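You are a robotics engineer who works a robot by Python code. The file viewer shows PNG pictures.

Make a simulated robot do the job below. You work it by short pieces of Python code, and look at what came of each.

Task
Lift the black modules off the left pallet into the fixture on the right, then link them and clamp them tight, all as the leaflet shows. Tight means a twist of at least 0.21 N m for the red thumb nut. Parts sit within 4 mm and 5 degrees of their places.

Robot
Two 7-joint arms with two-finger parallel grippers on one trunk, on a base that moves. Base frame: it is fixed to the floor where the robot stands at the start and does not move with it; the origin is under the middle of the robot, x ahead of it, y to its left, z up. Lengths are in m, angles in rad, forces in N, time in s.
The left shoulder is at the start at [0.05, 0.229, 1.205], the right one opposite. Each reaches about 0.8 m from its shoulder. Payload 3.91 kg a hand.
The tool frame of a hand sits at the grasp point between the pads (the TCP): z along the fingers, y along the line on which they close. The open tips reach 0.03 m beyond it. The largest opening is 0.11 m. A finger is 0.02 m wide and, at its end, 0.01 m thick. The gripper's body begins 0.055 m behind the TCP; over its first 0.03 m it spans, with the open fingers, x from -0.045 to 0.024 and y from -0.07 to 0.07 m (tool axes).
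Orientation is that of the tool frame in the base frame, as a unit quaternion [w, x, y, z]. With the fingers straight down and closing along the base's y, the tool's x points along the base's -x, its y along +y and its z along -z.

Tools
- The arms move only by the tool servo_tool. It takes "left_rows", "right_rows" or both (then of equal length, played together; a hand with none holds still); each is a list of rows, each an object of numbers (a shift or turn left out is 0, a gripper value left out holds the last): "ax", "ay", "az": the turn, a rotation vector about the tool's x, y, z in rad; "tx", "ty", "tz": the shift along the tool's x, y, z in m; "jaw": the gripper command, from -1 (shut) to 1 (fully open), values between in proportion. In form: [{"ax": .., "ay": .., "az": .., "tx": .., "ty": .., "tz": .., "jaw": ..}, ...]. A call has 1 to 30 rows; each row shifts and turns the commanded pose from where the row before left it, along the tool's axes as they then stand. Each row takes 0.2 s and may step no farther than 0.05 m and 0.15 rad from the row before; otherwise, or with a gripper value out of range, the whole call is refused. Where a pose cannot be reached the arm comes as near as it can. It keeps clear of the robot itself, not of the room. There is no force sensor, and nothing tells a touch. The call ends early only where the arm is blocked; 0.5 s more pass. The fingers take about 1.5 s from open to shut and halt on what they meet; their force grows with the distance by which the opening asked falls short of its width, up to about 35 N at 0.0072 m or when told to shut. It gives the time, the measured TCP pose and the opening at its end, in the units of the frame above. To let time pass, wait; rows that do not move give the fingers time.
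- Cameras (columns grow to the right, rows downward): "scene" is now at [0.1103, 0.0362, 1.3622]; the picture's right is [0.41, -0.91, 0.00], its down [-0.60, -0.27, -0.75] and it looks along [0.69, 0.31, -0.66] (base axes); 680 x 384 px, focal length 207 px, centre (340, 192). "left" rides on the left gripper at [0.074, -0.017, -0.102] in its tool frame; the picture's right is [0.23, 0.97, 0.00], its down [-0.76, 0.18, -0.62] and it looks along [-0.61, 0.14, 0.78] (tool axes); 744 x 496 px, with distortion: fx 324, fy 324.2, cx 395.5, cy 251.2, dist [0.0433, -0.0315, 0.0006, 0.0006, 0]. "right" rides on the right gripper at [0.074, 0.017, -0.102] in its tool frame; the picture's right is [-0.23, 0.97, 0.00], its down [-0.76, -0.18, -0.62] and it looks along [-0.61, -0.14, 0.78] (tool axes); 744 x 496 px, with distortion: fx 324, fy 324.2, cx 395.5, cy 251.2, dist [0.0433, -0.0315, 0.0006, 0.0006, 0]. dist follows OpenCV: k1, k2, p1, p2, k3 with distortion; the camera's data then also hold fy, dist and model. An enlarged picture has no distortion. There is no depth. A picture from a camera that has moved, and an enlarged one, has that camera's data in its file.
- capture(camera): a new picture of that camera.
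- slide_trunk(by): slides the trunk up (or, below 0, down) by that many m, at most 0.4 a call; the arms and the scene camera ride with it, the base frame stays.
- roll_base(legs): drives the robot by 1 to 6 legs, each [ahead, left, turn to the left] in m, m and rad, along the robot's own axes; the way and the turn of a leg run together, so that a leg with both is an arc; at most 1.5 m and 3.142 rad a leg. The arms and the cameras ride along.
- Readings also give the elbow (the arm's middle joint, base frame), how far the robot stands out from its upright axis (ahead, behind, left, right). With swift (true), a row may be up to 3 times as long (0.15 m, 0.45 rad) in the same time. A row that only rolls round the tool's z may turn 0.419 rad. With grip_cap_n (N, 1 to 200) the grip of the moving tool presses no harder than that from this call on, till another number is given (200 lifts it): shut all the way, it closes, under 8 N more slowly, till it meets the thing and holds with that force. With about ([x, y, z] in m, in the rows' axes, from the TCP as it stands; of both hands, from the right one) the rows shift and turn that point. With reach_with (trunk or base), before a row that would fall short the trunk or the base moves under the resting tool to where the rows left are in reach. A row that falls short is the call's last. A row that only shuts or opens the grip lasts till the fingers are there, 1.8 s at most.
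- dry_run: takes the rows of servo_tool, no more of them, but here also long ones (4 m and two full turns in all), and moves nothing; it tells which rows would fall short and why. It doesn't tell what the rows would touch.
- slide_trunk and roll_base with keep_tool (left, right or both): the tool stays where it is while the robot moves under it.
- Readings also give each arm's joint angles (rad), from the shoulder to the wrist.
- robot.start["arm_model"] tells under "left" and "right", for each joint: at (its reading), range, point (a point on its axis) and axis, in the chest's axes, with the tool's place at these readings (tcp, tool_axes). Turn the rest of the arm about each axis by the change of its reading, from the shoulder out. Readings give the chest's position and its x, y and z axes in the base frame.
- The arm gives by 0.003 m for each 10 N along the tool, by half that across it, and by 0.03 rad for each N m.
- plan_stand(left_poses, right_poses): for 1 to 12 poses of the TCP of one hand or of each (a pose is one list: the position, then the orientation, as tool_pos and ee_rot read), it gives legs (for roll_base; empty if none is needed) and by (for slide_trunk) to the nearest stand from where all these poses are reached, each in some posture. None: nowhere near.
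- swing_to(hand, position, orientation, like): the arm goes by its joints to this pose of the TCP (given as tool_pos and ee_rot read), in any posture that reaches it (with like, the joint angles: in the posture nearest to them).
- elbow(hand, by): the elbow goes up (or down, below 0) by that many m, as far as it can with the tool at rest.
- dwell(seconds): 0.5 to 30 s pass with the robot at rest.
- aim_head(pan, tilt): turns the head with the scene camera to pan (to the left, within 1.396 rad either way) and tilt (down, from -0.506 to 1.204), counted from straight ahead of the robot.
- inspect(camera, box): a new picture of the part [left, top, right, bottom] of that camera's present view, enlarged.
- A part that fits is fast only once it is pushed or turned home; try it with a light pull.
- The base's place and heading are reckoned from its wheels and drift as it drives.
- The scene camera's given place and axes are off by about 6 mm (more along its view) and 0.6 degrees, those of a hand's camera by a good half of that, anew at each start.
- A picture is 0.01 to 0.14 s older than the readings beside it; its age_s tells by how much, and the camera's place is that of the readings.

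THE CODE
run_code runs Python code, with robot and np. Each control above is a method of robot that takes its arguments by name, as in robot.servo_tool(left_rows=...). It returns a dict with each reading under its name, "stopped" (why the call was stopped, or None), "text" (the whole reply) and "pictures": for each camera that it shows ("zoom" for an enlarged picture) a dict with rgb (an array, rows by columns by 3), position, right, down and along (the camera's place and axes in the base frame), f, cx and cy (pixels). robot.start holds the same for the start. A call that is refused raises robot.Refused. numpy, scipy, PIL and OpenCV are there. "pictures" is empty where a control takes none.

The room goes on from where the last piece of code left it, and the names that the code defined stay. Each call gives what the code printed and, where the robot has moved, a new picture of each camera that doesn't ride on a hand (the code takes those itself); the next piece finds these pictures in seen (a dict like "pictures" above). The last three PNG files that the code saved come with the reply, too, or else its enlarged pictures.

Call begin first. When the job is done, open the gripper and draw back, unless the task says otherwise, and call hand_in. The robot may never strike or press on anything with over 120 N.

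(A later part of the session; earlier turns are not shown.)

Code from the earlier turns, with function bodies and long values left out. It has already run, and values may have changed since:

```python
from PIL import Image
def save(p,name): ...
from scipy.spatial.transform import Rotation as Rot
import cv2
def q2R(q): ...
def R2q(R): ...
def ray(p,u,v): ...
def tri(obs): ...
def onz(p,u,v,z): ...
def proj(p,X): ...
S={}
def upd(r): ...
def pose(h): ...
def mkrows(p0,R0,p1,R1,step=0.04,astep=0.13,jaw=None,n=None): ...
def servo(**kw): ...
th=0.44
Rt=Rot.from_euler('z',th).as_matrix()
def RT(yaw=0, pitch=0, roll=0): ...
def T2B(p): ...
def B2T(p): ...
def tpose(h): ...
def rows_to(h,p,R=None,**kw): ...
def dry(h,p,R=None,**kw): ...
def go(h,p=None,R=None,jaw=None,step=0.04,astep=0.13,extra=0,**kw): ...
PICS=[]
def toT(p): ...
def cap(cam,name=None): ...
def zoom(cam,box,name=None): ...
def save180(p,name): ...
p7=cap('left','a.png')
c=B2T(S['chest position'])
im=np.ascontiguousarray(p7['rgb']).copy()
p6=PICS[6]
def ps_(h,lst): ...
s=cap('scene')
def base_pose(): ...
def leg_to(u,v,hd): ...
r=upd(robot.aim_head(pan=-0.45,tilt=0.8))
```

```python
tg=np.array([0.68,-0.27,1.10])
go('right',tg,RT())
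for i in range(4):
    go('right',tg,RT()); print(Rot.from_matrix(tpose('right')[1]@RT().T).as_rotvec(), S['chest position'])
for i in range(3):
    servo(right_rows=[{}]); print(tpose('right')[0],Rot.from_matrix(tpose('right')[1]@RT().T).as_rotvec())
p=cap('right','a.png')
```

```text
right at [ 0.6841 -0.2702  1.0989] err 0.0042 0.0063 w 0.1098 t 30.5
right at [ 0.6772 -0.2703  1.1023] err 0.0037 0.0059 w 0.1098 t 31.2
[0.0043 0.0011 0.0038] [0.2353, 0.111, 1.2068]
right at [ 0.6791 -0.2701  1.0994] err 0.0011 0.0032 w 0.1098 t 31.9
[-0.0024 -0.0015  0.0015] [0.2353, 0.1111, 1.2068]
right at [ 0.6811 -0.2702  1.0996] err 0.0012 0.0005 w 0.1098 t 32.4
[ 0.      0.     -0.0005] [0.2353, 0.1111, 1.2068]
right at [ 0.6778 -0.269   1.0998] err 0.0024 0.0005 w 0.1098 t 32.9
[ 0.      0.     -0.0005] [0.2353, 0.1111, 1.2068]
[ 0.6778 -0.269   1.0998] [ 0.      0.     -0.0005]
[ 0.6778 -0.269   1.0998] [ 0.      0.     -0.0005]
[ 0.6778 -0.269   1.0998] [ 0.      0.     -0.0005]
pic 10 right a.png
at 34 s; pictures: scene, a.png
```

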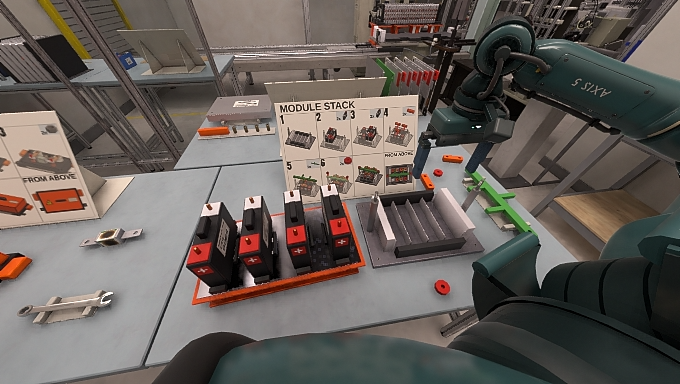

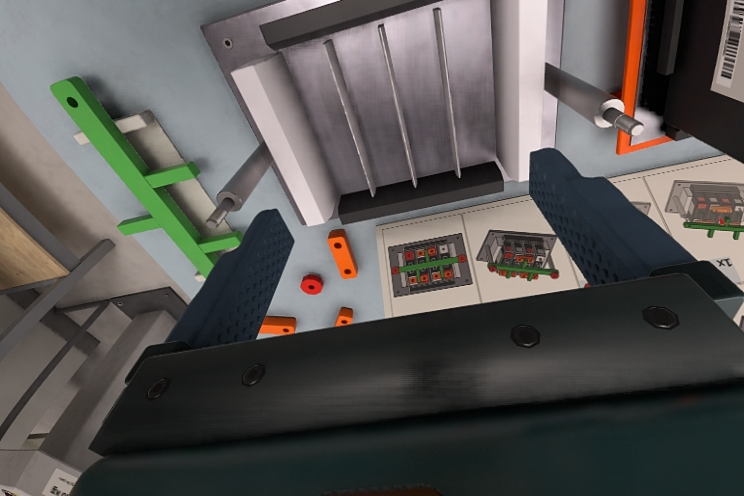

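```python
CMD={'right':[np.array([0.679,-0.2698,1.0998]),RT()]}
LOG=[]
def apply_rows(h,rows):
    p,R=CMD[h]
    for r in rows:
        p=p+R@np.array([r.get('tx',0),r.get('ty',0),r.get('tz',0)])
        R=R@Rot.from_rotvec([r.get('ax',0),r.get('ay',0),r.get('az',0)]).as_matrix()
    CMD[h]=[p,R]
def resid(h):
    p1,R1=tpose(h); return p1-CMD[h][0],Rot.from_matrix(R1@CMD[h][1].T).as_rotvec()
def run_rows(h,rows,quiet=False,**kw):
    r=None
    for i in range(0,len(rows),30):
        r=servo(**{h+'_rows':rows[i:i+30]},**kw); apply_rows(h,rows[i:i+30])
        if r['stopped'] or 'short' in r['text']:
            print(r['text']); r['bad']=True; break
    dp,da=resid(h); LOG.append((h,CMD[h][0].copy(),CMD[h][1].copy(),dp,da))
    if not quiet: print(h,'cmd',CMD[h][0],'res mm',np.round(dp*1000,1),'mrad',np.round(da*1000,1),'w',S[h+'_grip_width'],'t',S['clock'])
    return r
def rows_to(h,p,R=None,**kw):
    p0,R0=CMD[h]
    if R is None: R=R0
    if p is None: p=p0
    return mkrows(p0,R0,np.array(p,float),R,**kw)
def go(h,p=None,R=None,jaw=None,step=0.04,astep=0.13,extra=0,check=True,quiet=False,**kw):
    rows=rows_to(h,p,R,step=step,astep=astep,jaw=jaw)+[{} for _ in range(extra)]
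    if check and len(rows)<=30:
        t=robot.dry_run(**{h+'_rows':rows})['text']
        if 'every row is in reach' not in t: raise Exception(t)
    r=run_rows(h,rows,quiet=quiet,**kw)
    if r.get('bad'): raise Exception('move stopped')
    return r
def _tag(p,cam):
    p['cam']=cam
    if cam!='scene':
        p['tp']=tpose(cam)
        if cam in CMD: p['cmd']=(CMD[cam][0].copy(),CMD[cam][1].copy())
    p['joints']=S.get(cam+'_joint angles'); p['chest']=(S['chest position'],S['chest axes']); p['t']=S['clock']
    PICS.append(p); p['id']=len(PICS)-1
    return p
def cap(cam,name=None):
    p=_tag(toT(robot.capture(camera=cam)['pictures'][cam]),cam)
    if name: save(p,name); print('pic',p['id'],cam,name)
    return p
def zoom(cam,box,name=None):
    p=_tag(toT(robot.inspect(camera=cam,box=[int(round(b)) for b in box])['pictures']['zoom']),cam)
    if name: save(p,name); print('pic',p['id'],cam,'zoom',name)
    return p
def sheet(ps,name,cols=2,scale=1.0):
    ims=[cv2.resize(np.ascontiguousarray(p['rgb'] if isinstance(p,dict) else p),None,fx=scale,fy=scale,interpolation=cv2.INTER_AREA) for p in ps]
    H=max(i.shape[0] for i in ims);W=max(i.shape[1] for i in ims);rows=(len(ims)+cols-1)//cols
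    out=np.zeros((H*rows,W*cols,3),np.uint8)
    for k,i in enumerate(ims):
        out[(k//cols)*H:(k//cols)*H+i.shape[0],(k%cols)*W:(k%cols)*W+i.shape[1]]=i
    Image.fromarray(out).save(name)
V=[]
for P,R in [([0.60,-0.27,1.10],RT(0,0)),([0.62,-0.20,1.12],RT(-0.5,-0.1)),([0.66,-0.33,1.12],RT(0.7,-0.1)),([0.70,-0.36,1.12],RT(1.57,-0.1))]:
    try:
        go('right',P,R); V.append(cap('right'))
    except Exception as e: print(e)
print(robot.dwell(seconds=0.5)['text'])
sheet(V,'a.png')
```

```text
right cmd [ 0.6  -0.27  1.1 ] res mm [-2.2  2.5  0.1] mrad [-3.3 -5.4 -0.5] w 0.1098 t 34.7
right cmd [ 0.62 -0.2   1.12] res mm [-0.8  1.4  0.3] mrad [ 3.4 -3.8 -4.3] w 0.1098 t 36.0
right hand would fall short: row 10 (row 10: joint 6, 7 at its end (1 is at the shoulder); short by 0.004 m and 0.017 rad; another posture of the arm reaches the last pose; with reach_with the robot looks for a place from which the rows are in reach)
right hand would fall short: row 11, 12, 13, 14, 15, 16 (row 11: joint 6, 7 at its end (1 is at the shoulder); short by 0.011 m and 0.122 rad; another posture of the arm reaches the last pose; with reach_with the robot looks for a place from which the rows are in reach)
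clock: 36.5
left_tool_pos: [0.2178, 0.6011, 1.2]
left_ee_rot: [0.0, -0.368, 0.93, 0.001]
left_grip_width: 0.1102
left_joint angles: [2.512, 1.388, -1.93, 2.019, -1.161, 2.002, -2.442]
left_elbow: [-0.0522, 0.571, 1.2575]
right_tool_pos: [0.6448, 0.084, 1.1203]
right_ee_rot: [-0.048, 0.031, 0.998, 0.004]
right_grip_width: 0.1098
right_joint angles: [1.957, 1.428, -1.536, 2.325, -1.14, 1.812, -1.37]
right_elbow: [0.6781, -0.2091, 1.2279]
trunk travel left (down, up): [-0.421, 0.082]
robot x, y, heading: [0.234, 0.113, 0.748]
stands out: [0.367, 0.295, 0.595, 0.595]
chest position: [0.236, 0.1098, 1.2001]
chest axes: [[0.7356, 0.6774, 0.0], [-0.6774, 0.7356, 0.0], [0.0, 0.0, 1.0]]
head pan, tilt: [-0.449, 0.798]
at 37 s; pictures: scene, a.png
```

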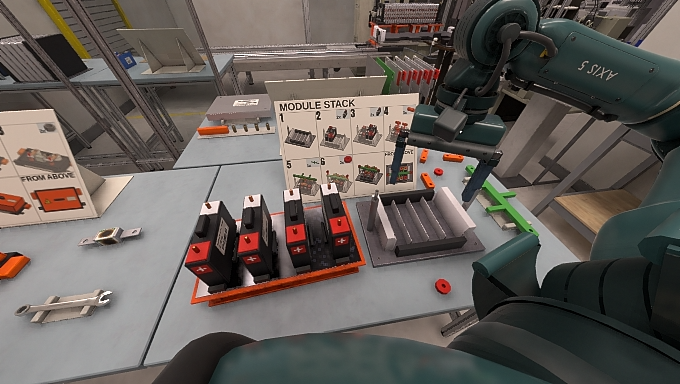

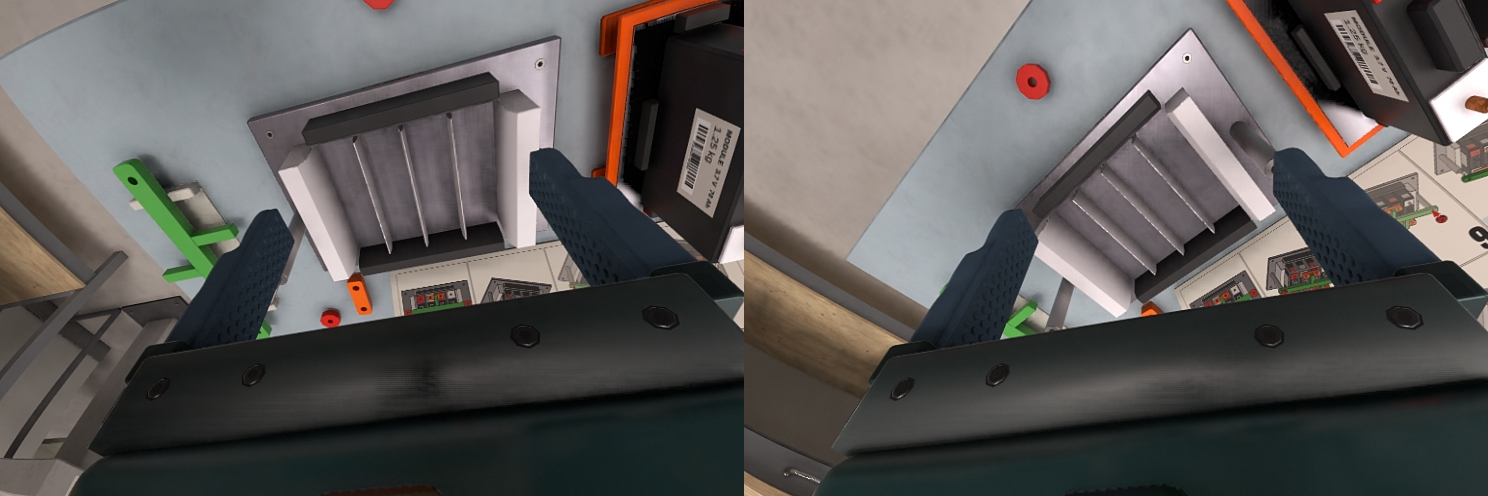

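```python
V2=[]
for P,R in [([0.70,-0.20,1.14],RT(-1.2,-0.1)),([0.72,-0.23,1.14],RT(-1.9,-0.05)),([0.74,-0.26,1.14],RT(-2.5,0.0)),([0.75,-0.27,1.14],RT(-3.1,0.0))]:
    try:
        go('right',P,R); V2.append(cap('right'))
    except Exception as e: print(e); break
sheet(V2,'a.png')
```

```text
right cmd [ 0.7  -0.2   1.14] res mm [ 1.3 -1.  -1. ] mrad [3.  1.5 0.5] w 0.1098 t 38.1
right cmd [ 0.72 -0.23  1.14] res mm [ 0.4 -1.  -0.8] mrad [-1.4  5.2 -1.6] w 0.1098 t 39.7
right cmd [ 0.74 -0.26  1.14] res mm [-0.7  0.5 -0.6] mrad [ 0.2 -2.  -4.9] w 0.1098 t 41.1
right cmd [ 0.75 -0.27  1.14] res mm [ 0.9 -0.3 -0.1] mrad [ 2.  -0.4 -5.2] w 0.1098 t 42.4
at 42 s; pictures: scene, a.png
```

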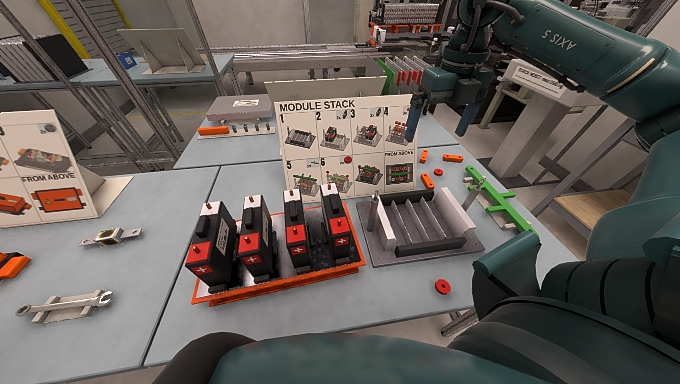

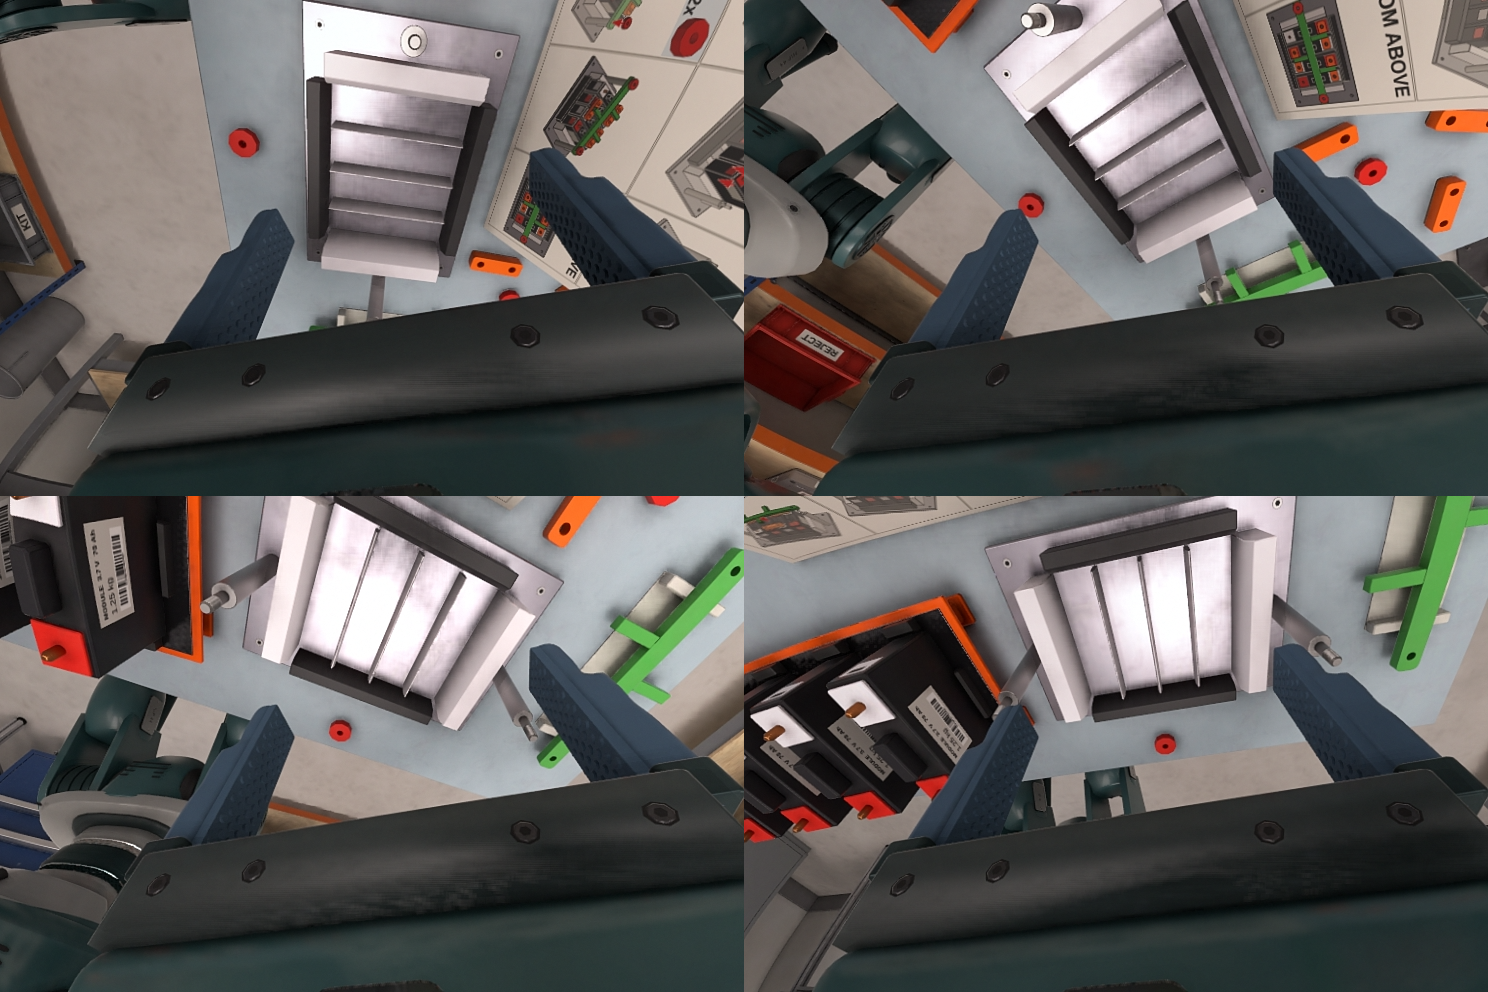

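```python
from scipy.optimize import least_squares
print([p['id'] for p in V+V2])
def darkc(p,u,v,r=5,it=3):
    g=p['rgb'].astype(float).max(2)
    for _ in range(it):
        x0,y0=int(round(u)),int(round(v)); 
        ys,xs=np.mgrid[max(0,y0-r-1):min(g.shape[0],y0+r+2),max(0,x0-r-1):min(g.shape[1],x0+r+2)]
        w=g[ys,xs]; m=((xs-u)**2+(ys-v)**2)<=r*r
        lo=w[m].min(); hi=np.percentile(w[m],75); t=lo+0.6*(hi-lo)
        k=np.clip((t-w)/(0.4*(hi-lo)+1e-6),0,1)*m
        u,v=(k*xs).sum()/k.sum(),(k*ys).sum()/k.sum()
    return u,v
raw={10:dict(FR=(228,43),nut2=(311,285),l3n=(337,245),l3f=(347,270),barn=(72,101)),
11:dict(FL=(540,64),FR=(269,134),nut2=(331,318),l3n=(356,288),l3f=(363,308),barn=(132,181)),
12:dict(FL=(443,58),nut1=(288,82)),
13:dict(FL=(320,24),BL=(498,54),FR=(315,253),nut1=(242,143),l3n=(486,264),l3f=(511,267)),
14:dict(FL=(263,74),BR=(517,191),nut1=(286,206),nut2=(629,172),l3f=(600,137)),
15:dict(FL=(260,147),BR=(543,95),nut1=(340,236),l3n=(565,32),barn=(552,262)),
16:dict(BL=(262,66),BR=(533,7),nut1=(421,249),barn=(666,160))}
OBS=[];tiles=[]
for i,d in raw.items():
    for n,(u,v) in d.items():
        r=3.5 if n in('FL','FR','BL','BR') else (8 if n in('barn',) or (i==15 and n=='l3n') else 6)
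        uu,vv=darkc(PICS[i],u,v,int(r)); OBS.append((i,n,uu,vv))
        M=np.array([[5,0,60-5*uu],[0,5,60-5*vv]],float); t=cv2.warpAffine(np.ascontiguousarray(PICS[i]['rgb']),M,(120,120),flags=cv2.INTER_CUBIC)
        cv2.drawMarker(t,(60,60),(0,255,0),0,10,1); cv2.putText(t,f'{i}{n}',(2,12),0,0.45,(255,255,0),1); tiles.append(t)
sheet(tiles,'a.png',cols=9)
# nominal mount from the readings
def campose(p): return np.array(p['position']),np.stack([p['right'],p['down'],p['along']],1)
ts=[];Rs=[]
for p in PICS:
    if p['cam']=='right' and 'dist' in p:
        c,Rc=campose(p);tp,tR=p['tp'];ts.append(tR.T@(c-tp));Rs.append(tR.T@Rc)
print(np.array(ts)); Rm=Rot.from_matrix(Rs).mean(); print(Rm.as_matrix(),(Rot.from_matrix(Rs)*Rm.inv()).as_rotvec())
```

```text
[11, 12, 13, 14, 15, 16]
[[ 0.0726  0.0168 -0.1019]
 [ 0.0727  0.0168 -0.1019]
 [ 0.0732  0.0157 -0.1002]
 [ 0.0722  0.0149 -0.1027]
 [ 0.0736  0.0154 -0.1018]
 [ 0.0741  0.0149 -0.1031]
 [ 0.0739  0.0164 -0.1019]
 [ 0.0741  0.0173 -0.101 ]
 [ 0.0715  0.0188 -0.1013]
 [ 0.0746  0.0184 -0.1025]]
[[-0.2271 -0.7614 -0.6072]
 [ 0.9739 -0.1774 -0.1418]
 [ 0.0002 -0.6235  0.7818]] [[ 0.0005  0.001  -0.0004]
 [ 0.0005  0.0012 -0.0006]
 [ 0.0003 -0.0016 -0.0013]
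 [ 0.0002 -0.0032 -0.0004]
 [-0.0031  0.0002 -0.0003]
 [ 0.0033 -0.0004  0.0008]
 [ 0.0022 -0.0015 -0.    ]
 [-0.0018  0.0008  0.0001]
 [ 0.0013  0.0021  0.0004]
 [-0.0034  0.0015  0.0018]]
at 42 s; pictures: a.png
```

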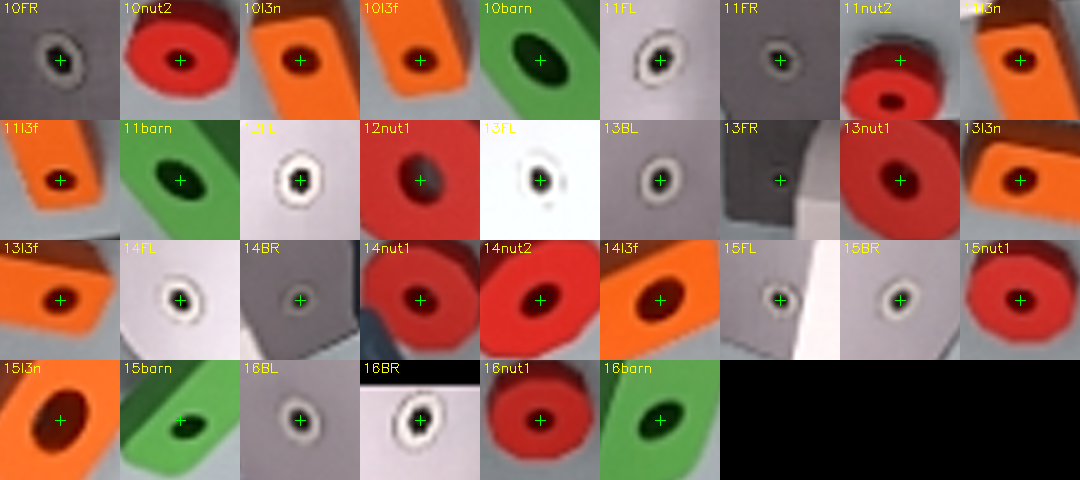

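```python
OBS=[o for o in OBS if (o[0],o[1]) not in[(11,'nut2'),(13,'FR'),(15,'barn')]]
PICS[10]['cmd']=(np.array([0.679,-0.2698,1.0998]),RT())
NOM={'right':(np.array([0.0737,0.0167,-0.102]),Rm.as_matrix())}
def withpose(p,c,Rc):
    q={k:v for k,v in p.items()}; q['position']=c;q['right']=Rc[:,0];q['down']=Rc[:,1];q['along']=Rc[:,2]; return q
def tool_src(p,src):
    t0,R0=NOM[p['cam']]
    if src=='cmd': return p['cmd']
    if src=='tp': return p['tp']
    c,Rc=campose(p); Rc=Rot.from_matrix(Rc).as_matrix(); R=Rc@R0.T; return c-R@t0,R
def ba(OBS,src,sp=0.0008,sa=0.002,spx=0.3,free=True,verbose=True):
    ids=sorted({o[0] for o in OBS}); names=sorted({o[1] for o in OBS if sum(1 for q in OBS if q[1]==o[1])>1})
    O=[o for o in OBS if o[1] in names]
    X0=np.array([tri([(PICS[o[0]],o[2],o[3]) for o in O if o[1]==n])[0] for n in names])
    t0,R0=NOM['right']
    base={i:(src(PICS[i]) if callable(src) else tool_src(PICS[i],src)) for i in ids}
    def cams(x):
        t=t0+x[:3];R=R0@Rot.from_rotvec(x[3:6]).as_matrix();C={}
        for k,i in enumerate(ids):
            d=x[6+6*k:12+6*k];tp,tR=base[i];tp=tp+d[:3];tR=Rot.from_rotvec(d[3:]).as_matrix()@tR
            C[i]=withpose(PICS[i],tp+tR@t,tR@R)
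        return C
    def f(x):
        C=cams(x);X=x[6+6*len(ids):].reshape(-1,3)
        r=[(proj(C[o[0]],X[names.index(o[1])])[0]-o[2:4])/spx for o in O]
        d=x[6:6+6*len(ids)].reshape(-1,6)
        return np.concatenate(r+[(d[:,:3]/sp).ravel(),(d[:,3:]/sa).ravel(),x[:3]/0.003,x[3:6]/0.005])
    x0=np.concatenate([np.zeros(6+6*len(ids)),X0.ravel()])
    s=least_squares(f,x0,x_scale=1e-3)
    cov=np.linalg.inv(s.jac.T@s.jac)
    x=s.x
    if verbose:
        print(src,'cost',s.cost,'px rms',np.sqrt(np.mean((s.fun[:2*len(O)]*spx)**2)),'he',x[:6]*1000,'sd',np.sqrt(np.diag(cov))[:6]*1000)
        d=x[6:6+6*len(ids)].reshape(-1,6); print(' pose rms',np.sqrt((d**2).mean(0))*1000)
    return x[:6],dict(zip(names,x[6+6*len(ids):].reshape(-1,3))),cams(x)
for src in('cmd','tp','cam'):
    he,X,C=ba(OBS,src)
for n in X: print(n,X[n])
```

```text
cmd cost 15.11991674342655 px rms 0.10563583172950604 he [  1.0328  -1.9216  -0.0117 -12.5511   3.3279   0.6564] sd [1.6764 1.0777 2.8663 2.9703 3.2277 3.7353]
 pose rms [0.4046 0.4978 0.4457 0.9842 0.9104 1.8032]
tp cost 22.707912615414784 px rms 0.12144818000003468 he [  1.6125  -2.8723   1.5872 -10.8701   3.3984   5.0947] sd [1.6851 1.0885 2.8616 2.9632 3.2282 3.7343]
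 pose rms [0.4723 0.4626 0.4708 0.8481 1.3974 3.0228]
cam cost 25.154634600814052 px rms 0.1392644656734838 he [  2.0295  -2.3964   0.0377 -13.1164   4.0507   2.0978] sd [1.6805 1.0885 2.8673 2.9627 3.2254 3.7291]
 pose rms [0.3986 0.5368 0.4846 1.1379 1.1401 3.0773]
BL [ 0.7878 -0.1397  0.8618]
BR [ 0.787  -0.4063  0.8669]
FL [ 0.6095 -0.1403  0.8654]
FR [ 0.6106 -0.4053  0.8699]
barn [ 0.6175 -0.5569  0.8902]
l3f [ 0.8852 -0.3885  0.8752]
l3n [ 0.8394 -0.3868  0.8747]
nut1 [ 0.5233 -0.2662  0.8695]
nut2 [ 0.905  -0.4503  0.872 ]
at 42 s; pictures: none, as the robot has not moved
```

```python
he,X,C=ba(OBS,'cmd')
print(tri([(C[10],638,129),(C[13],414,42),(C[14],285,22),(C[15],205,111)]))
print(tri([(C[10],211,222),(C[16],592,166),(C[15],533,243)]))
print('term',tri([(C[15],45,161),(C[12],1,1)][:1]+[(C[16],118,319)]))
s=cap('scene'); 
print(tri([(s,344,222),(PICS[8],294,184.5)]))
print(tri([(s,442,287.5),(PICS[8],380,252.5)]))
print(tri([(s,284,110),(PICS[8],269,95)]))
```

```text
cmd cost 15.11991674342655 px rms 0.10563583172950604 he [  1.0328  -1.9216  -0.0117 -12.5511   3.3279   0.6564] sd [1.6764 1.0777 2.8663 2.9703 3.2277 3.7353]
 pose rms [0.4046 0.4978 0.4457 0.9842 0.9104 1.8032]
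(array([ 0.6976, -0.139 ,  1.0174]), [0.0015, 0.0004, 0.0012, 0.0007])
(array([ 0.6982, -0.4048,  1.019 ]), [0.0004, 0.0004, 0.0008])
term (array([ 0.7449, -0.1602,  1.1631]), [0.0033, 0.0033])
(array([ 0.6072, -0.0441,  1.0214]), [0.0027, 0.0027])
(array([ 0.5141, -0.264 ,  0.8532]), [0.0005, 0.0005])
(array([0.8668, 0.0559, 1.1425]), [0.005, 0.005])
at 42 s; pictures: none, as the robot has not moved
```

```python
V3=[]
for P,R in [([0.74,-0.30,1.12],RT(-3.1,-0.35)),([0.78,-0.27,1.24],RT(-3.1,-0.1)),([0.72,-0.30,1.12],RT(-2.6,-0.3,0.25)),([0.70,-0.28,1.12],RT(-1.57,-0.35)),([0.68,-0.12,1.18],RT(-1.57,0.1)),([0.66,-0.30,1.14],RT(-0.8,-0.35)),([0.68,-0.30,1.12],RT(0,-0.45)),([0.66,-0.28,1.22],RT(0,-0.3)),([0.62,-0.24,1.12],RT(-0.2,-0.2,-0.3)),([0.62,-0.33,1.12],RT(-0.1,-0.2,0.3)),([0.58,-0.28,1.06],RT(0,0.1))]:
    try:
        go('right',P,R); V3.append(cap('right'))
    except Exception as e: print(e)
sheet(V3,'a.png',cols=3,scale=0.66)
```

```text
right cmd [ 0.74 -0.3   1.12] res mm [ 0.7 -0.7 -1.1] mrad [ 0.8 -4.1 -3.4] w 0.1098 t 43.4
right cmd [ 0.78 -0.27  1.24] res mm [-1.8  1.1 -1.3] mrad [-1.8 -0.6 -4.4] w 0.1098 t 45.2
right cmd [ 0.72 -0.3   1.12] res mm [ 0.6 -1.8 -2.8] mrad [ 1.9 -0.4 -1.3] w 0.1098 t 46.9
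right cmd [ 0.7  -0.28  1.12] res mm [ 0.5 -0.6 -1. ] mrad [-0.9 -2.1 -2.4] w 0.1098 t 49.3
right cmd [ 0.68 -0.12  1.18] res mm [ 2.7  2.5 -1.7] mrad [ 1.8  1.6 -2.8] w 0.1098 t 50.8
right cmd [ 0.66 -0.3   1.14] res mm [-2.5  0.9 -2.5] mrad [ 2.1  0.6 -1.9] w 0.1098 t 52.8
right cmd [ 0.68 -0.3   1.12] res mm [-1.  -0.7 -1.7] mrad [ 5.8  1.4 -0.7] w 0.1098 t 54.8
right hand would fall short: row 2, 3 (row 2: joint 3, 6 at its end (1 is at the shoulder); short by 0.012 m and 0.017 rad; another posture of the arm reaches the last pose; with reach_with the robot looks for a place from which the rows are in reach)
right cmd [ 0.62 -0.24  1.12] res mm [-0.5 -0.7 -1.2] mrad [-0.  -1.2 -5.1] w 0.1098 t 56.1
right cmd [ 0.62 -0.33  1.12] res mm [-1.2  1.2 -2.1] mrad [ 3.8 -1.8 -2. ] w 0.1098 t 57.6
right hand would fall short: row 4 (row 4: joint 4 at its end (1 is at the shoulder); short by 0.015 m and 0.07 rad; the last pose is in reach with the trunk moved by -0.1 m; with reach_with the robot looks for a place from which the rows are in reach)
at 58 s; pictures: scene, a.png
```

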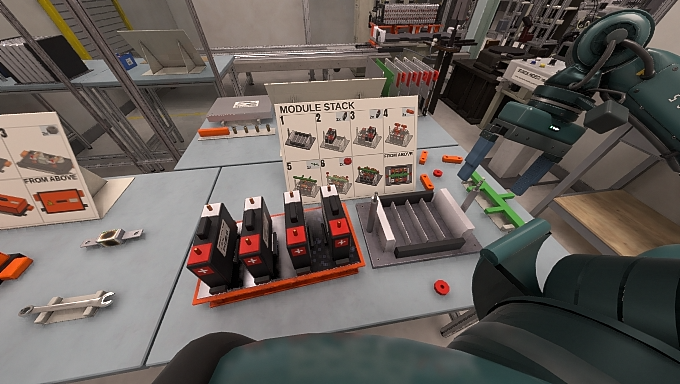

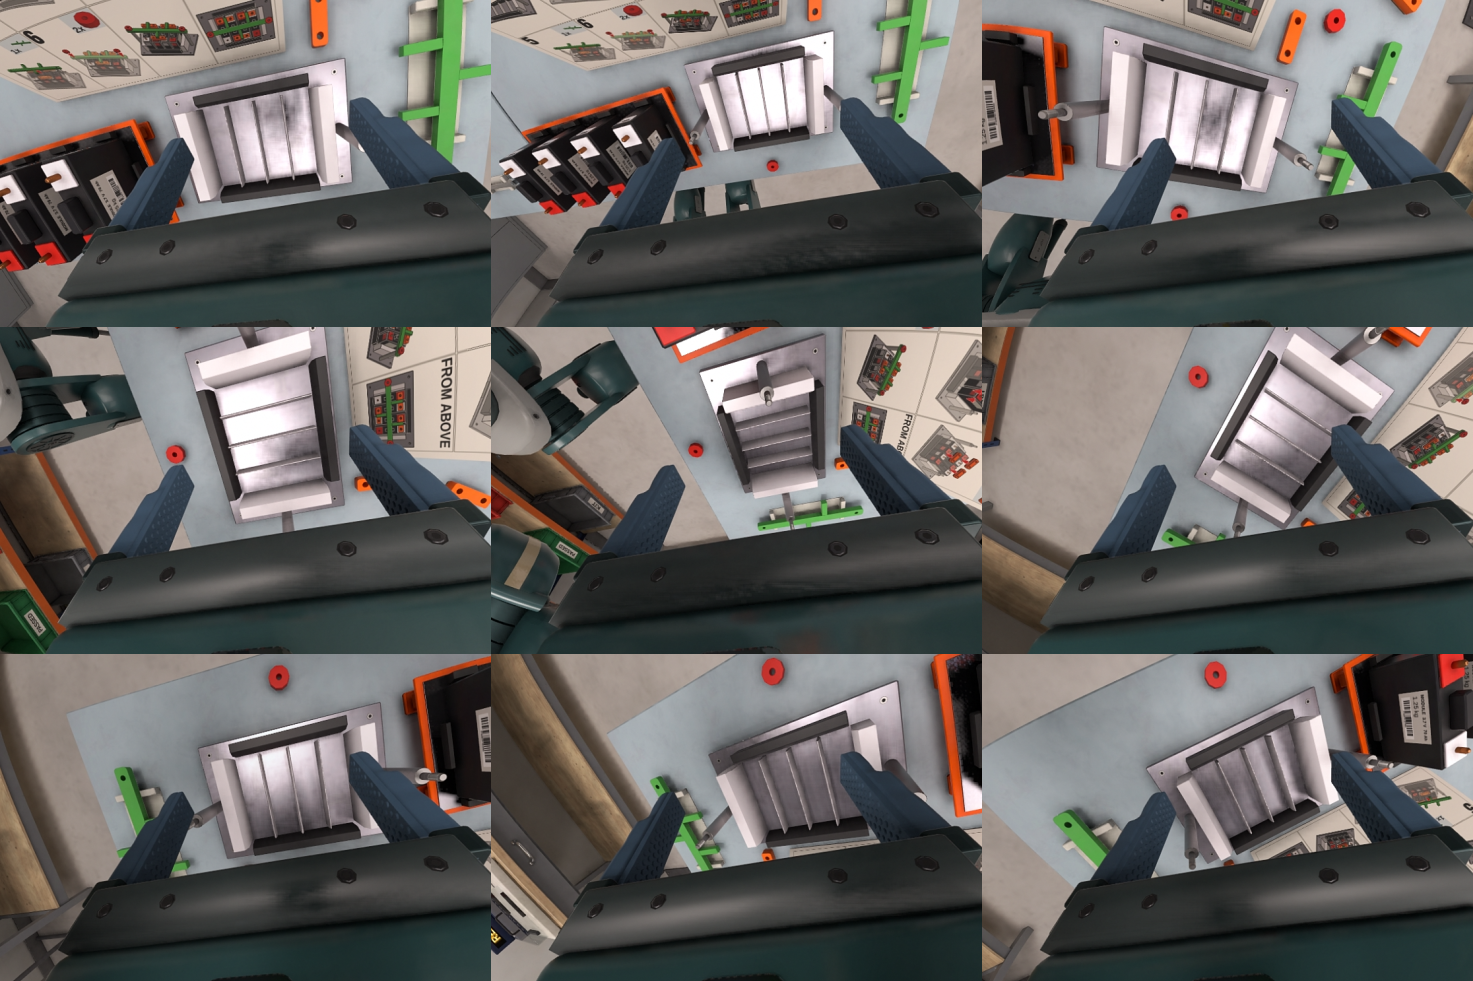

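```python
HE={'right':he.copy()}
def fused(p):
    # mean of the three pose sources
    L=[tool_src(p,s) for s in(('cmd','tp','cam') if 'cmd' in p else('tp','cam'))]
    w=np.array([0.4,0.3,0.3]) if len(L)==3 else np.array([.5,.5])
    return sum(a*l[0] for a,l in zip(w,L)),Rot.from_matrix([l[1] for l in L]).mean(w).as_matrix()
def cal(p,src=None):
    if p['cam']=='scene': return p
    tp,tR=fused(p) if src is None else (tool_src(p,src) if isinstance(src,str) else src)
    t0,R0=NOM[p['cam']];h=HE[p['cam']]
    q=withpose(p,tp+tR@(t0+h[:3]),tR@R0@Rot.from_rotvec(h[3:]).as_matrix()); q['tool']=(tp,tR); return q
gmask=np.array([(0,496),(88,450),(140,345),(215,255),(255,205),(282,205),(298,240),(268,335),(578,285),(525,190),(527,148),(555,144),(610,175),(690,262),(744,270),(744,496)],np.int32)
def findobs(p,X):
    q=cal(p);out=[]
    for n,x in X.items():
        u,v=proj(q,x)[0]
        if not(6<u<738 and 6<v<490) or cv2.pointPolygonTest(gmask,(float(u),float(v)),True)>-3: continue
        dist=np.linalg.norm(x-q['position']); 
        sr=int(np.clip((0.006 if n in('FL','FR','BL','BR') else 0.008)*324/dist,4,10))
        g=cv2.GaussianBlur(p['rgb'].astype(np.float32).max(2),(0,0),1.0)-cv2.GaussianBlur(p['rgb'].astype(np.float32).max(2),(0,0),3.0)
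        x0,y0=int(round(u)),int(round(v)); w=g[max(0,y0-4):y0+5,max(0,x0-4):x0+5]; iy,ix=np.unravel_index(w.argmin(),w.shape)
        uu,vv=darkc(p,max(0,x0-4)+ix,max(0,y0-4)+iy,3 if n in('FL','FR','BL','BR') else max(3,sr-2))
        out.append((p['id'],n,uu,vv))
    return out
def showobs(O,name):
    tiles=[]
    for k,(i,n,uu,vv) in enumerate(O):
        M=np.array([[5,0,60-5*uu],[0,5,60-5*vv]],float); t=cv2.warpAffine(np.ascontiguousarray(PICS[i]['rgb']),M,(120,120),flags=cv2.INTER_CUBIC)
        cv2.drawMarker(t,(60,60),(0,255,0),0,10,1); cv2.putText(t,f'{i}{n}',(2,12),0,0.45,(0,0,255),1); tiles.append(t)
    sheet(tiles,name,cols=10)
O3=sum([findobs(p,X) for p in V3],[]); showobs(O3,'a.png')
```

```text
at 58 s; pictures: a.png
```

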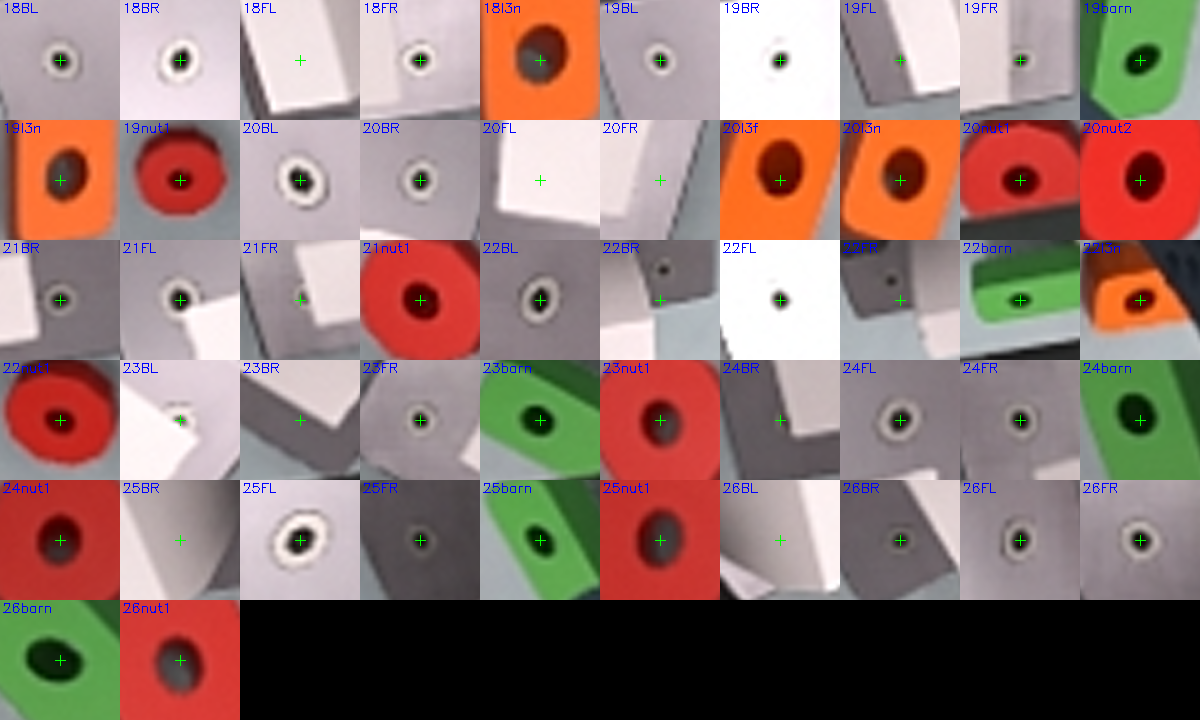

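```python
from scipy import ndimage as ndi
def holec(p,u,v,r=14,up=4):
    x0,y0=int(round(u))-r,int(round(v))-r
    im=cv2.copyMakeBorder(np.ascontiguousarray(p['rgb']),r+1,r+1,r+1,r+1,cv2.BORDER_REPLICATE)[y0+r+1:y0+3*r+2,x0+r+1:x0+3*r+2]
    g=cv2.resize(im.astype(np.float32).max(2),None,fx=up,fy=up,interpolation=cv2.INTER_CUBIC)
    cu,cv_=(u-x0+.5)*up-.5,(v-y0+.5)*up-.5
    hi=np.percentile(g,70); lo=g[int(cv_),int(cu)]
    m=g<0.5*(hi+min(lo,0.45*hi))
    L,_=ndi.label(m); k=L[int(cv_),int(cu)]
    if k==0: return None
    ys,xs=np.nonzero(L==k)
    if xs.min()==0 or ys.min()==0 or xs.max()==g.shape[1]-1 or ys.max()==g.shape[0]-1: return None
    return (xs.mean()+.5)/up-.5+x0,(ys.mean()+.5)/up-.5+y0
bad=[(18,'FL'),(19,'FL'),(20,'FL'),(20,'FR'),(21,'FR'),(22,'BR'),(22,'FR'),(23,'BL'),(23,'BR'),(24,'BR'),(25,'BR'),(26,'BL')]
OA=[]
for o in OBS+O3:
    if o[:2] in bad: continue
    if o[1] in('FL','FR','BL','BR'): OA.append(o)
    else:
        c=holec(PICS[o[0]],o[2],o[3],r=11)
        if c is not None: OA.append((o[0],o[1],*c))
showobs([o for o in OA if o[1] not in('FL','FR','BL','BR')],'a.png')
for src in('cmd','tp','cam',fused):
    he,X,C=ba(OA,src)
for n in X: print(n,X[n])
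```

```text
cmd cost 67.93797177917392 px rms 0.1394402018921023 he [-0.3588 -2.5338  3.897  -7.2831  5.1064 -2.4916] sd [0.8988 0.6602 1.4357 1.4769 2.0108 2.8971]
 pose rms [0.5069 0.7604 0.5985 1.1896 1.1996 3.8261]
tp cost 63.97096552886389 px rms 0.13752463312095137 he [ 0.779  -2.3181  1.6257 -8.5731  2.4614  3.5914] sd [0.9018 0.664  1.4364 1.4761 2.007  2.8865]
 pose rms [0.5402 0.4962 0.5037 0.8692 1.0783 4.0743]
cam cost 65.77483647549869 px rms 0.13907522035044356 he [ 0.8786 -3.1029  1.5312 -8.6807  4.4708  1.3025] sd [0.903  0.665  1.4383 1.4762 2.0061 2.8859]
 pose rms [0.4973 0.5837 0.3886 1.1982 0.9905 4.1237]
<function fused at 0x7fe0c4dde020> cost 54.633948120623174 px rms 0.12828386922621857 he [ 0.3434 -2.6384  2.512  -8.0928  4.1109  0.4795] sd [0.9009 0.6627 1.4367 1.4765 2.0083 2.8906]
 pose rms [0.3074 0.5096 0.3641 0.8444 0.8126 3.912 ]
BL [ 0.7858 -0.1389  0.8644]
BR [ 0.7877 -0.4035  0.8662]
FL [ 0.609  -0.1403  0.8648]
FR [ 0.6113 -0.4051  0.866 ]
barn [ 0.6187 -0.558   0.8854]
l3f [ 0.8862 -0.3879  0.8701]
l3n [ 0.8401 -0.3858  0.8702]
nut1 [ 0.5231 -0.2666  0.8667]
nut2 [ 0.9065 -0.45    0.8666]
at 58 s; pictures: a.png
```

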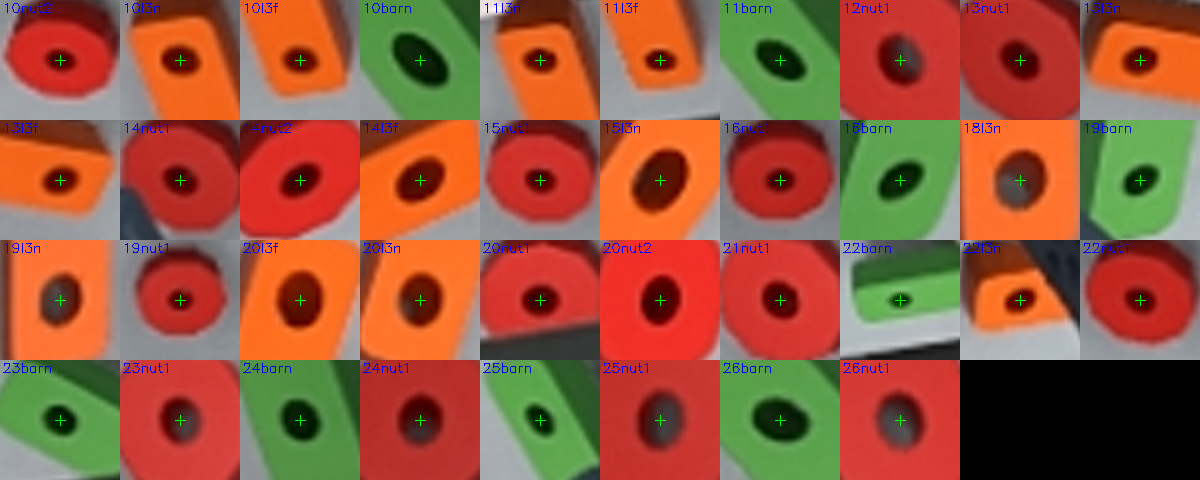

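```python
def ba2(OBS,src=fused,sp=0.0006,sa=(0.0012,0.0012,0.005),spx=0.2,cons=None,fixhe=None,cam='right'):
    ids=sorted({o[0] for o in OBS}); names=sorted({o[1] for o in OBS if sum(1 for q in OBS if q[1]==o[1])>1})
    O=[o for o in OBS if o[1] in names]
    X0=np.array([tri([(cal(PICS[o[0]]),o[2],o[3]) for o in O if o[1]==n])[0] for n in names])
    t0,R0=NOM[cam]
    base={i:(src(PICS[i]) if callable(src) else tool_src(PICS[i],src)) for i in ids}
    def cams(x):
        t=t0+x[:3];R=R0@Rot.from_rotvec(x[3:6]).as_matrix();C={}
        for k,i in enumerate(ids):
            d=x[6+6*k:12+6*k];tp,tR=base[i];tp=tp+d[:3];tR=tR@Rot.from_rotvec(d[3:]).as_matrix()
            C[i]=withpose(PICS[i],tp+tR@t,tR@R); C[i]['tool']=(tp,tR)
        return C
    def f(x):
        C=cams(x);X=x[6+6*len(ids):].reshape(-1,3)
        r=[(proj(C[o[0]],X[names.index(o[1])])[0]-o[2:4])/(o[4] if len(o)>4 else spx) for o in O]
        d=x[6:6+6*len(ids)].reshape(-1,6)
        pri=[x[:3]/0.003,x[3:6]/0.005] if fixhe is None else [(x[:6]-fixhe)/1e-5]
        ex=[np.array(cons(dict(zip(names,X))),float)] if cons else []
        return np.concatenate(r+[(d[:,:3]/sp).ravel(),(d[:,3:]/np.array(sa)).ravel()]+pri+ex)
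    x0=np.concatenate([HE[cam],np.zeros(6*len(ids)),X0.ravel()])
    s=least_squares(f,x0,x_scale=1e-3); x=s.x
    cov=np.linalg.inv(s.jac.T@s.jac)
    print('cost',round(s.cost,1),'n',len(s.fun)-len(x),'he',x[:6]*1000,'sd',np.sqrt(np.diag(cov))[:6]*1000)
    d=x[6:6+6*len(ids)].reshape(-1,6)
    return x[:6],dict(zip(names,x[6+6*len(ids):].reshape(-1,3))),cams(x),dict(zip(ids,d))
def cons1(X):
    return [(X['FL'][2]-X[k][2])/2e-4 for k in('FR','BL','BR')]+list((X['FL']+X['BR']-X['FR']-X['BL'])/1e-4)+[(X['FL']-X['FR'])@(X['FL']-X['BL'])/(0.27*1e-4),(X['nut1'][2]-X['nut2'][2])/3e-4]
he,X,C,dd=ba2(OA,cons=cons1)
for i in dd: print(i,np.round(dd[i]*1000,1),PICS[i]['joints'])
for n in X: print(n,X[n])
HE['right']=he.copy()
print(tri([(C[10],638,129),(C[13],414,42),(C[14],285,22),(C[15],205,111)]))
print(tri([(C[10],211,222),(C[16],592,166),(C[15],533,243)]))
```

```text
cost 36.6 n 121 he [-0.2976 -2.5097  2.801  -6.9115  3.3542  0.5532] sd [0.6415 0.4809 1.0896 0.9247 1.5899 2.3077]
Traceback (most recent call last):
  File "code27", line 30, in <module>
    for i in dd: print(i,np.round(dd[i]*1000,1),PICS[i]['joints'])
                                                ~~~~~~~^^^^^^^^^^
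KeyError: 'joints'
at 58 s; pictures: none, as the robot has not moved
```

```python
for i in dd: print(i,np.round(dd[i]*1000,1),PICS[i].get('joints'))
for n in X: print(n,X[n])
HE['right']=he.copy()
print(tri([(C[10],638,129),(C[13],414,42),(C[14],285,22),(C[15],205,111)]))
print(tri([(C[10],211,222),(C[16],592,166),(C[15],533,243)]))
def ortho(q,z,c,half,res=0.0005,grid=0.01,name=None):
    # top view on plane z; up = +u, left = +v
    hu,hv=(half,half) if np.isscalar(half) else half
    nu,nv=int(2*hu/res),int(2*hv/res)
    U=c[0]+hu-(np.arange(nu)+.5)*res; Vv=c[1]+hv-(np.arange(nv)+.5)*res
    VV,UU=np.meshgrid(Vv,U); px=proj(q,np.stack([UU.ravel(),VV.ravel(),np.full(UU.size,z)],1)).reshape(nu,nv,2).astype(np.float32)
    im=cv2.remap(np.ascontiguousarray(q['rgb']),px[...,0],px[...,1],cv2.INTER_CUBIC)
    if grid:
        ov=im.copy()
        for u in np.arange(np.ceil((c[0]-hu)/grid),(c[0]+hu)/grid)*grid:
            y=int(round((c[0]+hu-u)/res-.5)); cv2.line(ov,(0,y),(nv,y),(0,255,255),1); cv2.putText(im,'%.0f'%(u*1000),(2,y-2),0,0.36,(255,255,0),1);cv2.putText(ov,'%.0f'%(u*1000),(2,y-2),0,0.36,(255,255,0),1)
        for v in np.arange(np.ceil((c[1]-hv)/grid),(c[1]+hv)/grid)*grid:
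            x=int(round((c[1]+hv-v)/res-.5)); cv2.line(ov,(x,0),(x,nu),(0,255,255),1); cv2.putText(im,'%.0f'%(v*1000),(x+2,10),0,0.36,(255,255,0),1);cv2.putText(ov,'%.0f'%(v*1000),(x+2,10),0,0.36,(255,255,0),1)
        im=cv2.addWeighted(im,0.7,ov,0.3,0)
    if name: Image.fromarray(im).save(name)
    return im
ortho(C[18],0.8655,(0.70,-0.272),(0.13,0.18),res=0.0004,grid=0.02,name='a.png')
ortho(C[21],0.8655,(0.70,-0.272),(0.13,0.18),res=0.0004,grid=0.02,name='b.png');
```

```text
10 [ 0.5 -0.1  0.1  0.  -0.9 -0.3] None
11 [ 0.3  0.1 -0.3 -0.1 -0.8  1.7] [1.997, 1.728, -1.562, 2.445, -1.278, 1.892, -2.073]
12 [-0.4 -0.  -0.   0.2  0.3  3.8] [1.957, 1.428, -1.536, 2.323, -1.14, 1.812, -1.368]
13 [-0.1 -0.7 -0.2  0.2 -0.4 -0.8] [1.962, 1.323, -1.58, 2.039, -1.229, 1.792, -0.866]
14 [-0.  -0.2  0.1 -0.4 -0.1  0. ] [1.95, 1.356, -1.569, 1.991, -1.321, 1.827, -0.26]
15 [ -0.4   0.9   0.5   1.8  -0.1 -11.2] [1.993, 1.361, -1.63, 1.899, -1.368, 1.874, 0.234]
16 [ -0.1  -0.2   0.5  -0.2  -0.2 -13.2] [1.97, 1.36, -1.611, 1.848, -1.389, 1.88, 0.784]
18 [ 0.3 -1.   0.  -0.9  0.9  2.9] [1.946, 1.642, -1.588, 2.143, -1.646, 1.628, 0.749]
19 [-0.2 -0.4 -0.7 -1.  -0.2  3.2] [2.155, 1.204, -1.585, 1.627, -1.388, 2.012, 0.721]
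20 [-0.2 -0.1 -0.   0.4 -0.2 -3.5] [1.998, 1.672, -1.625, 2.246, -1.709, 1.689, 0.339]
21 [ 0.4  0.6  0.1 -0.4  0.6  5.4] [1.943, 1.653, -1.585, 1.984, -1.175, 1.686, -0.852]
22 [-0.3  1.3 -0.3  0.2  0.9  4.4] [2.058, 0.955, -1.595, 2.009, -1.168, 1.881, -0.171]
23 [-0.5 -0.3 -0.1  0.5  0.4 -1.4] [1.89, 1.635, -1.503, 1.957, -1.061, 1.951, -1.552]
24 [ 0.1  0.3  1.   0.5  0.4 -0.6] [2.473, 1.388, -2.318, 1.824, -1.08, 2.011, -2.365]
25 [ 0.5 -0.4 -0.2  0.3 -0.6  1.4] [2.499, 1.285, -2.26, 2.238, -1.121, 1.93, -1.766]
26 [ 0.1  0.3 -0.3 -1.2 -0.3  5.9] [2.159, 1.888, -1.712, 2.094, -1.121, 1.967, -2.309]
BL [ 0.7856 -0.1391  0.8649]
BR [ 0.7878 -0.4038  0.8649]
FL [ 0.6091 -0.1405  0.8649]
FR [ 0.6113 -0.4053  0.865 ]
barn [ 0.6186 -0.5589  0.8839]
l3f [ 0.8864 -0.3882  0.8691]
l3n [ 0.8402 -0.386   0.8692]
nut1 [ 0.5231 -0.2667  0.8662]
nut2 [ 0.9065 -0.45    0.8661]
(array([ 0.6975, -0.1397,  1.0153]), [0.0014, 0.0002, 0.0013, 0.0002])
(array([ 0.6986, -0.4051,  1.015 ]), [0.0005, 0.0003, 0.0007])
at 58 s; pictures: a.png, b.png
```

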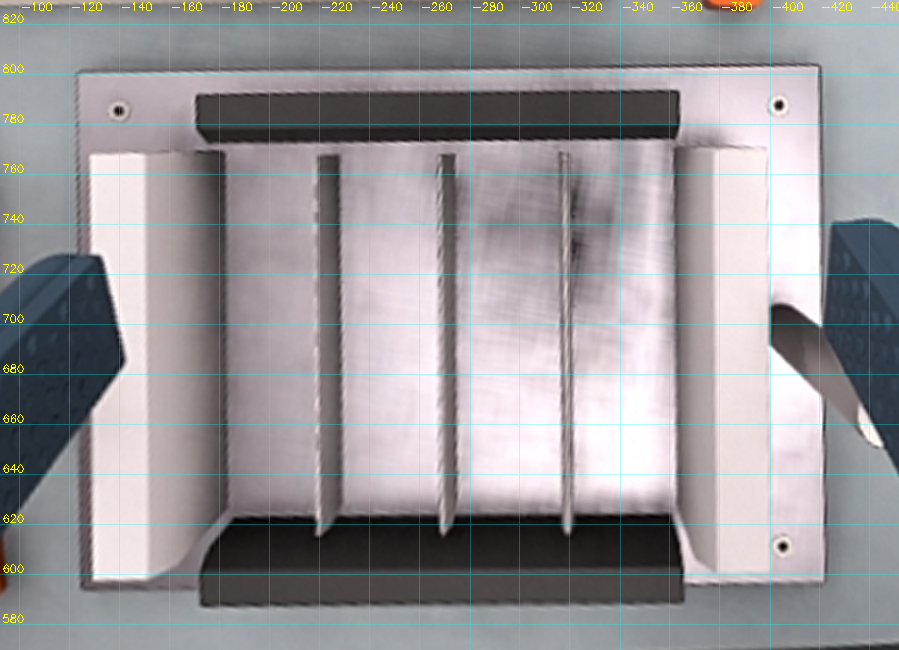

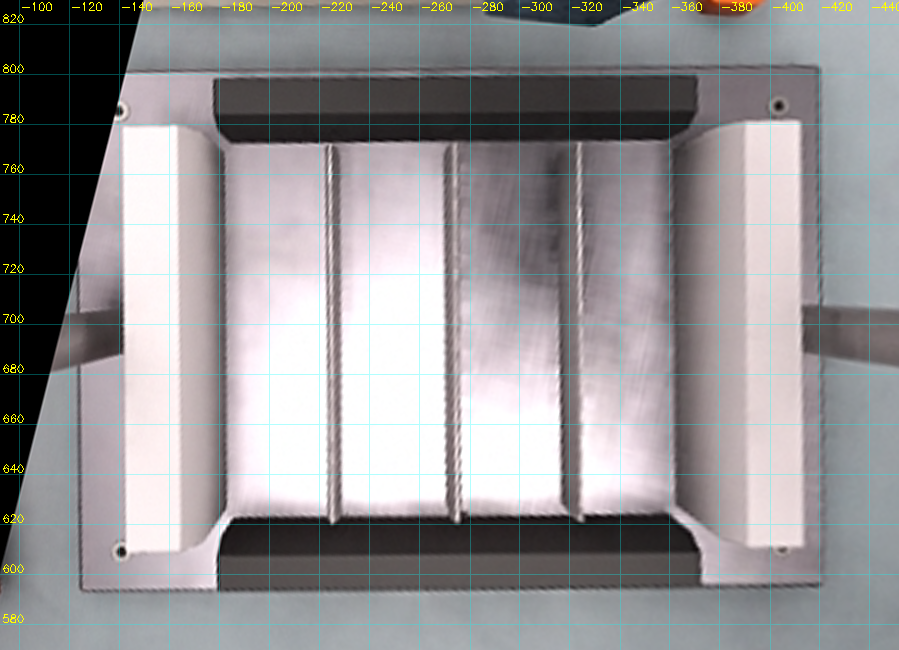

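```python
FIX=dict(c=np.mean([X[k] for k in('FL','FR','BL','BR')],0),yaw=float(np.arctan2((X['FR']-X['FL'])[0],-(X['FR']-X['FL'])[1])))
print(FIX)
V4=[]
for P,R in [([0.62,-0.10,1.15],RT(0,-0.15)),([0.62,0.0,1.15],RT(0,-0.2)),([0.61,0.10,1.15],RT(0,-0.2)),([0.60,0.19,1.15],RT(0,-0.2))]:
    try:
        go('right',P,R); V4.append(cap('right'))
    except Exception as e: print(e)
sheet(V4,'a.png')
```

```text
{'c': array([ 0.6985, -0.2722,  0.8649]), 'yaw': 0.007980127014437361}
right cmd [ 0.62 -0.1   1.15] res mm [-0.5  0.2 -0.3] mrad [-0.8  2.   0.9] w 0.1098 t 59.3
right cmd [0.62 0.   1.15] res mm [-0.5  2.4  0.6] mrad [-7.1  0.5 -5.9] w 0.1098 t 60.4
right cmd [0.61 0.1  1.15] res mm [0.3 3.4 1. ] mrad [-3.4 -2.1 -3.8] w 0.1098 t 61.5
right cmd [0.6  0.19 1.15] res mm [-0.7  0.  -0.2] mrad [-1.  -0.6 -4.1] w 0.1098 t 62.6
at 63 s; pictures: scene, a.png
```

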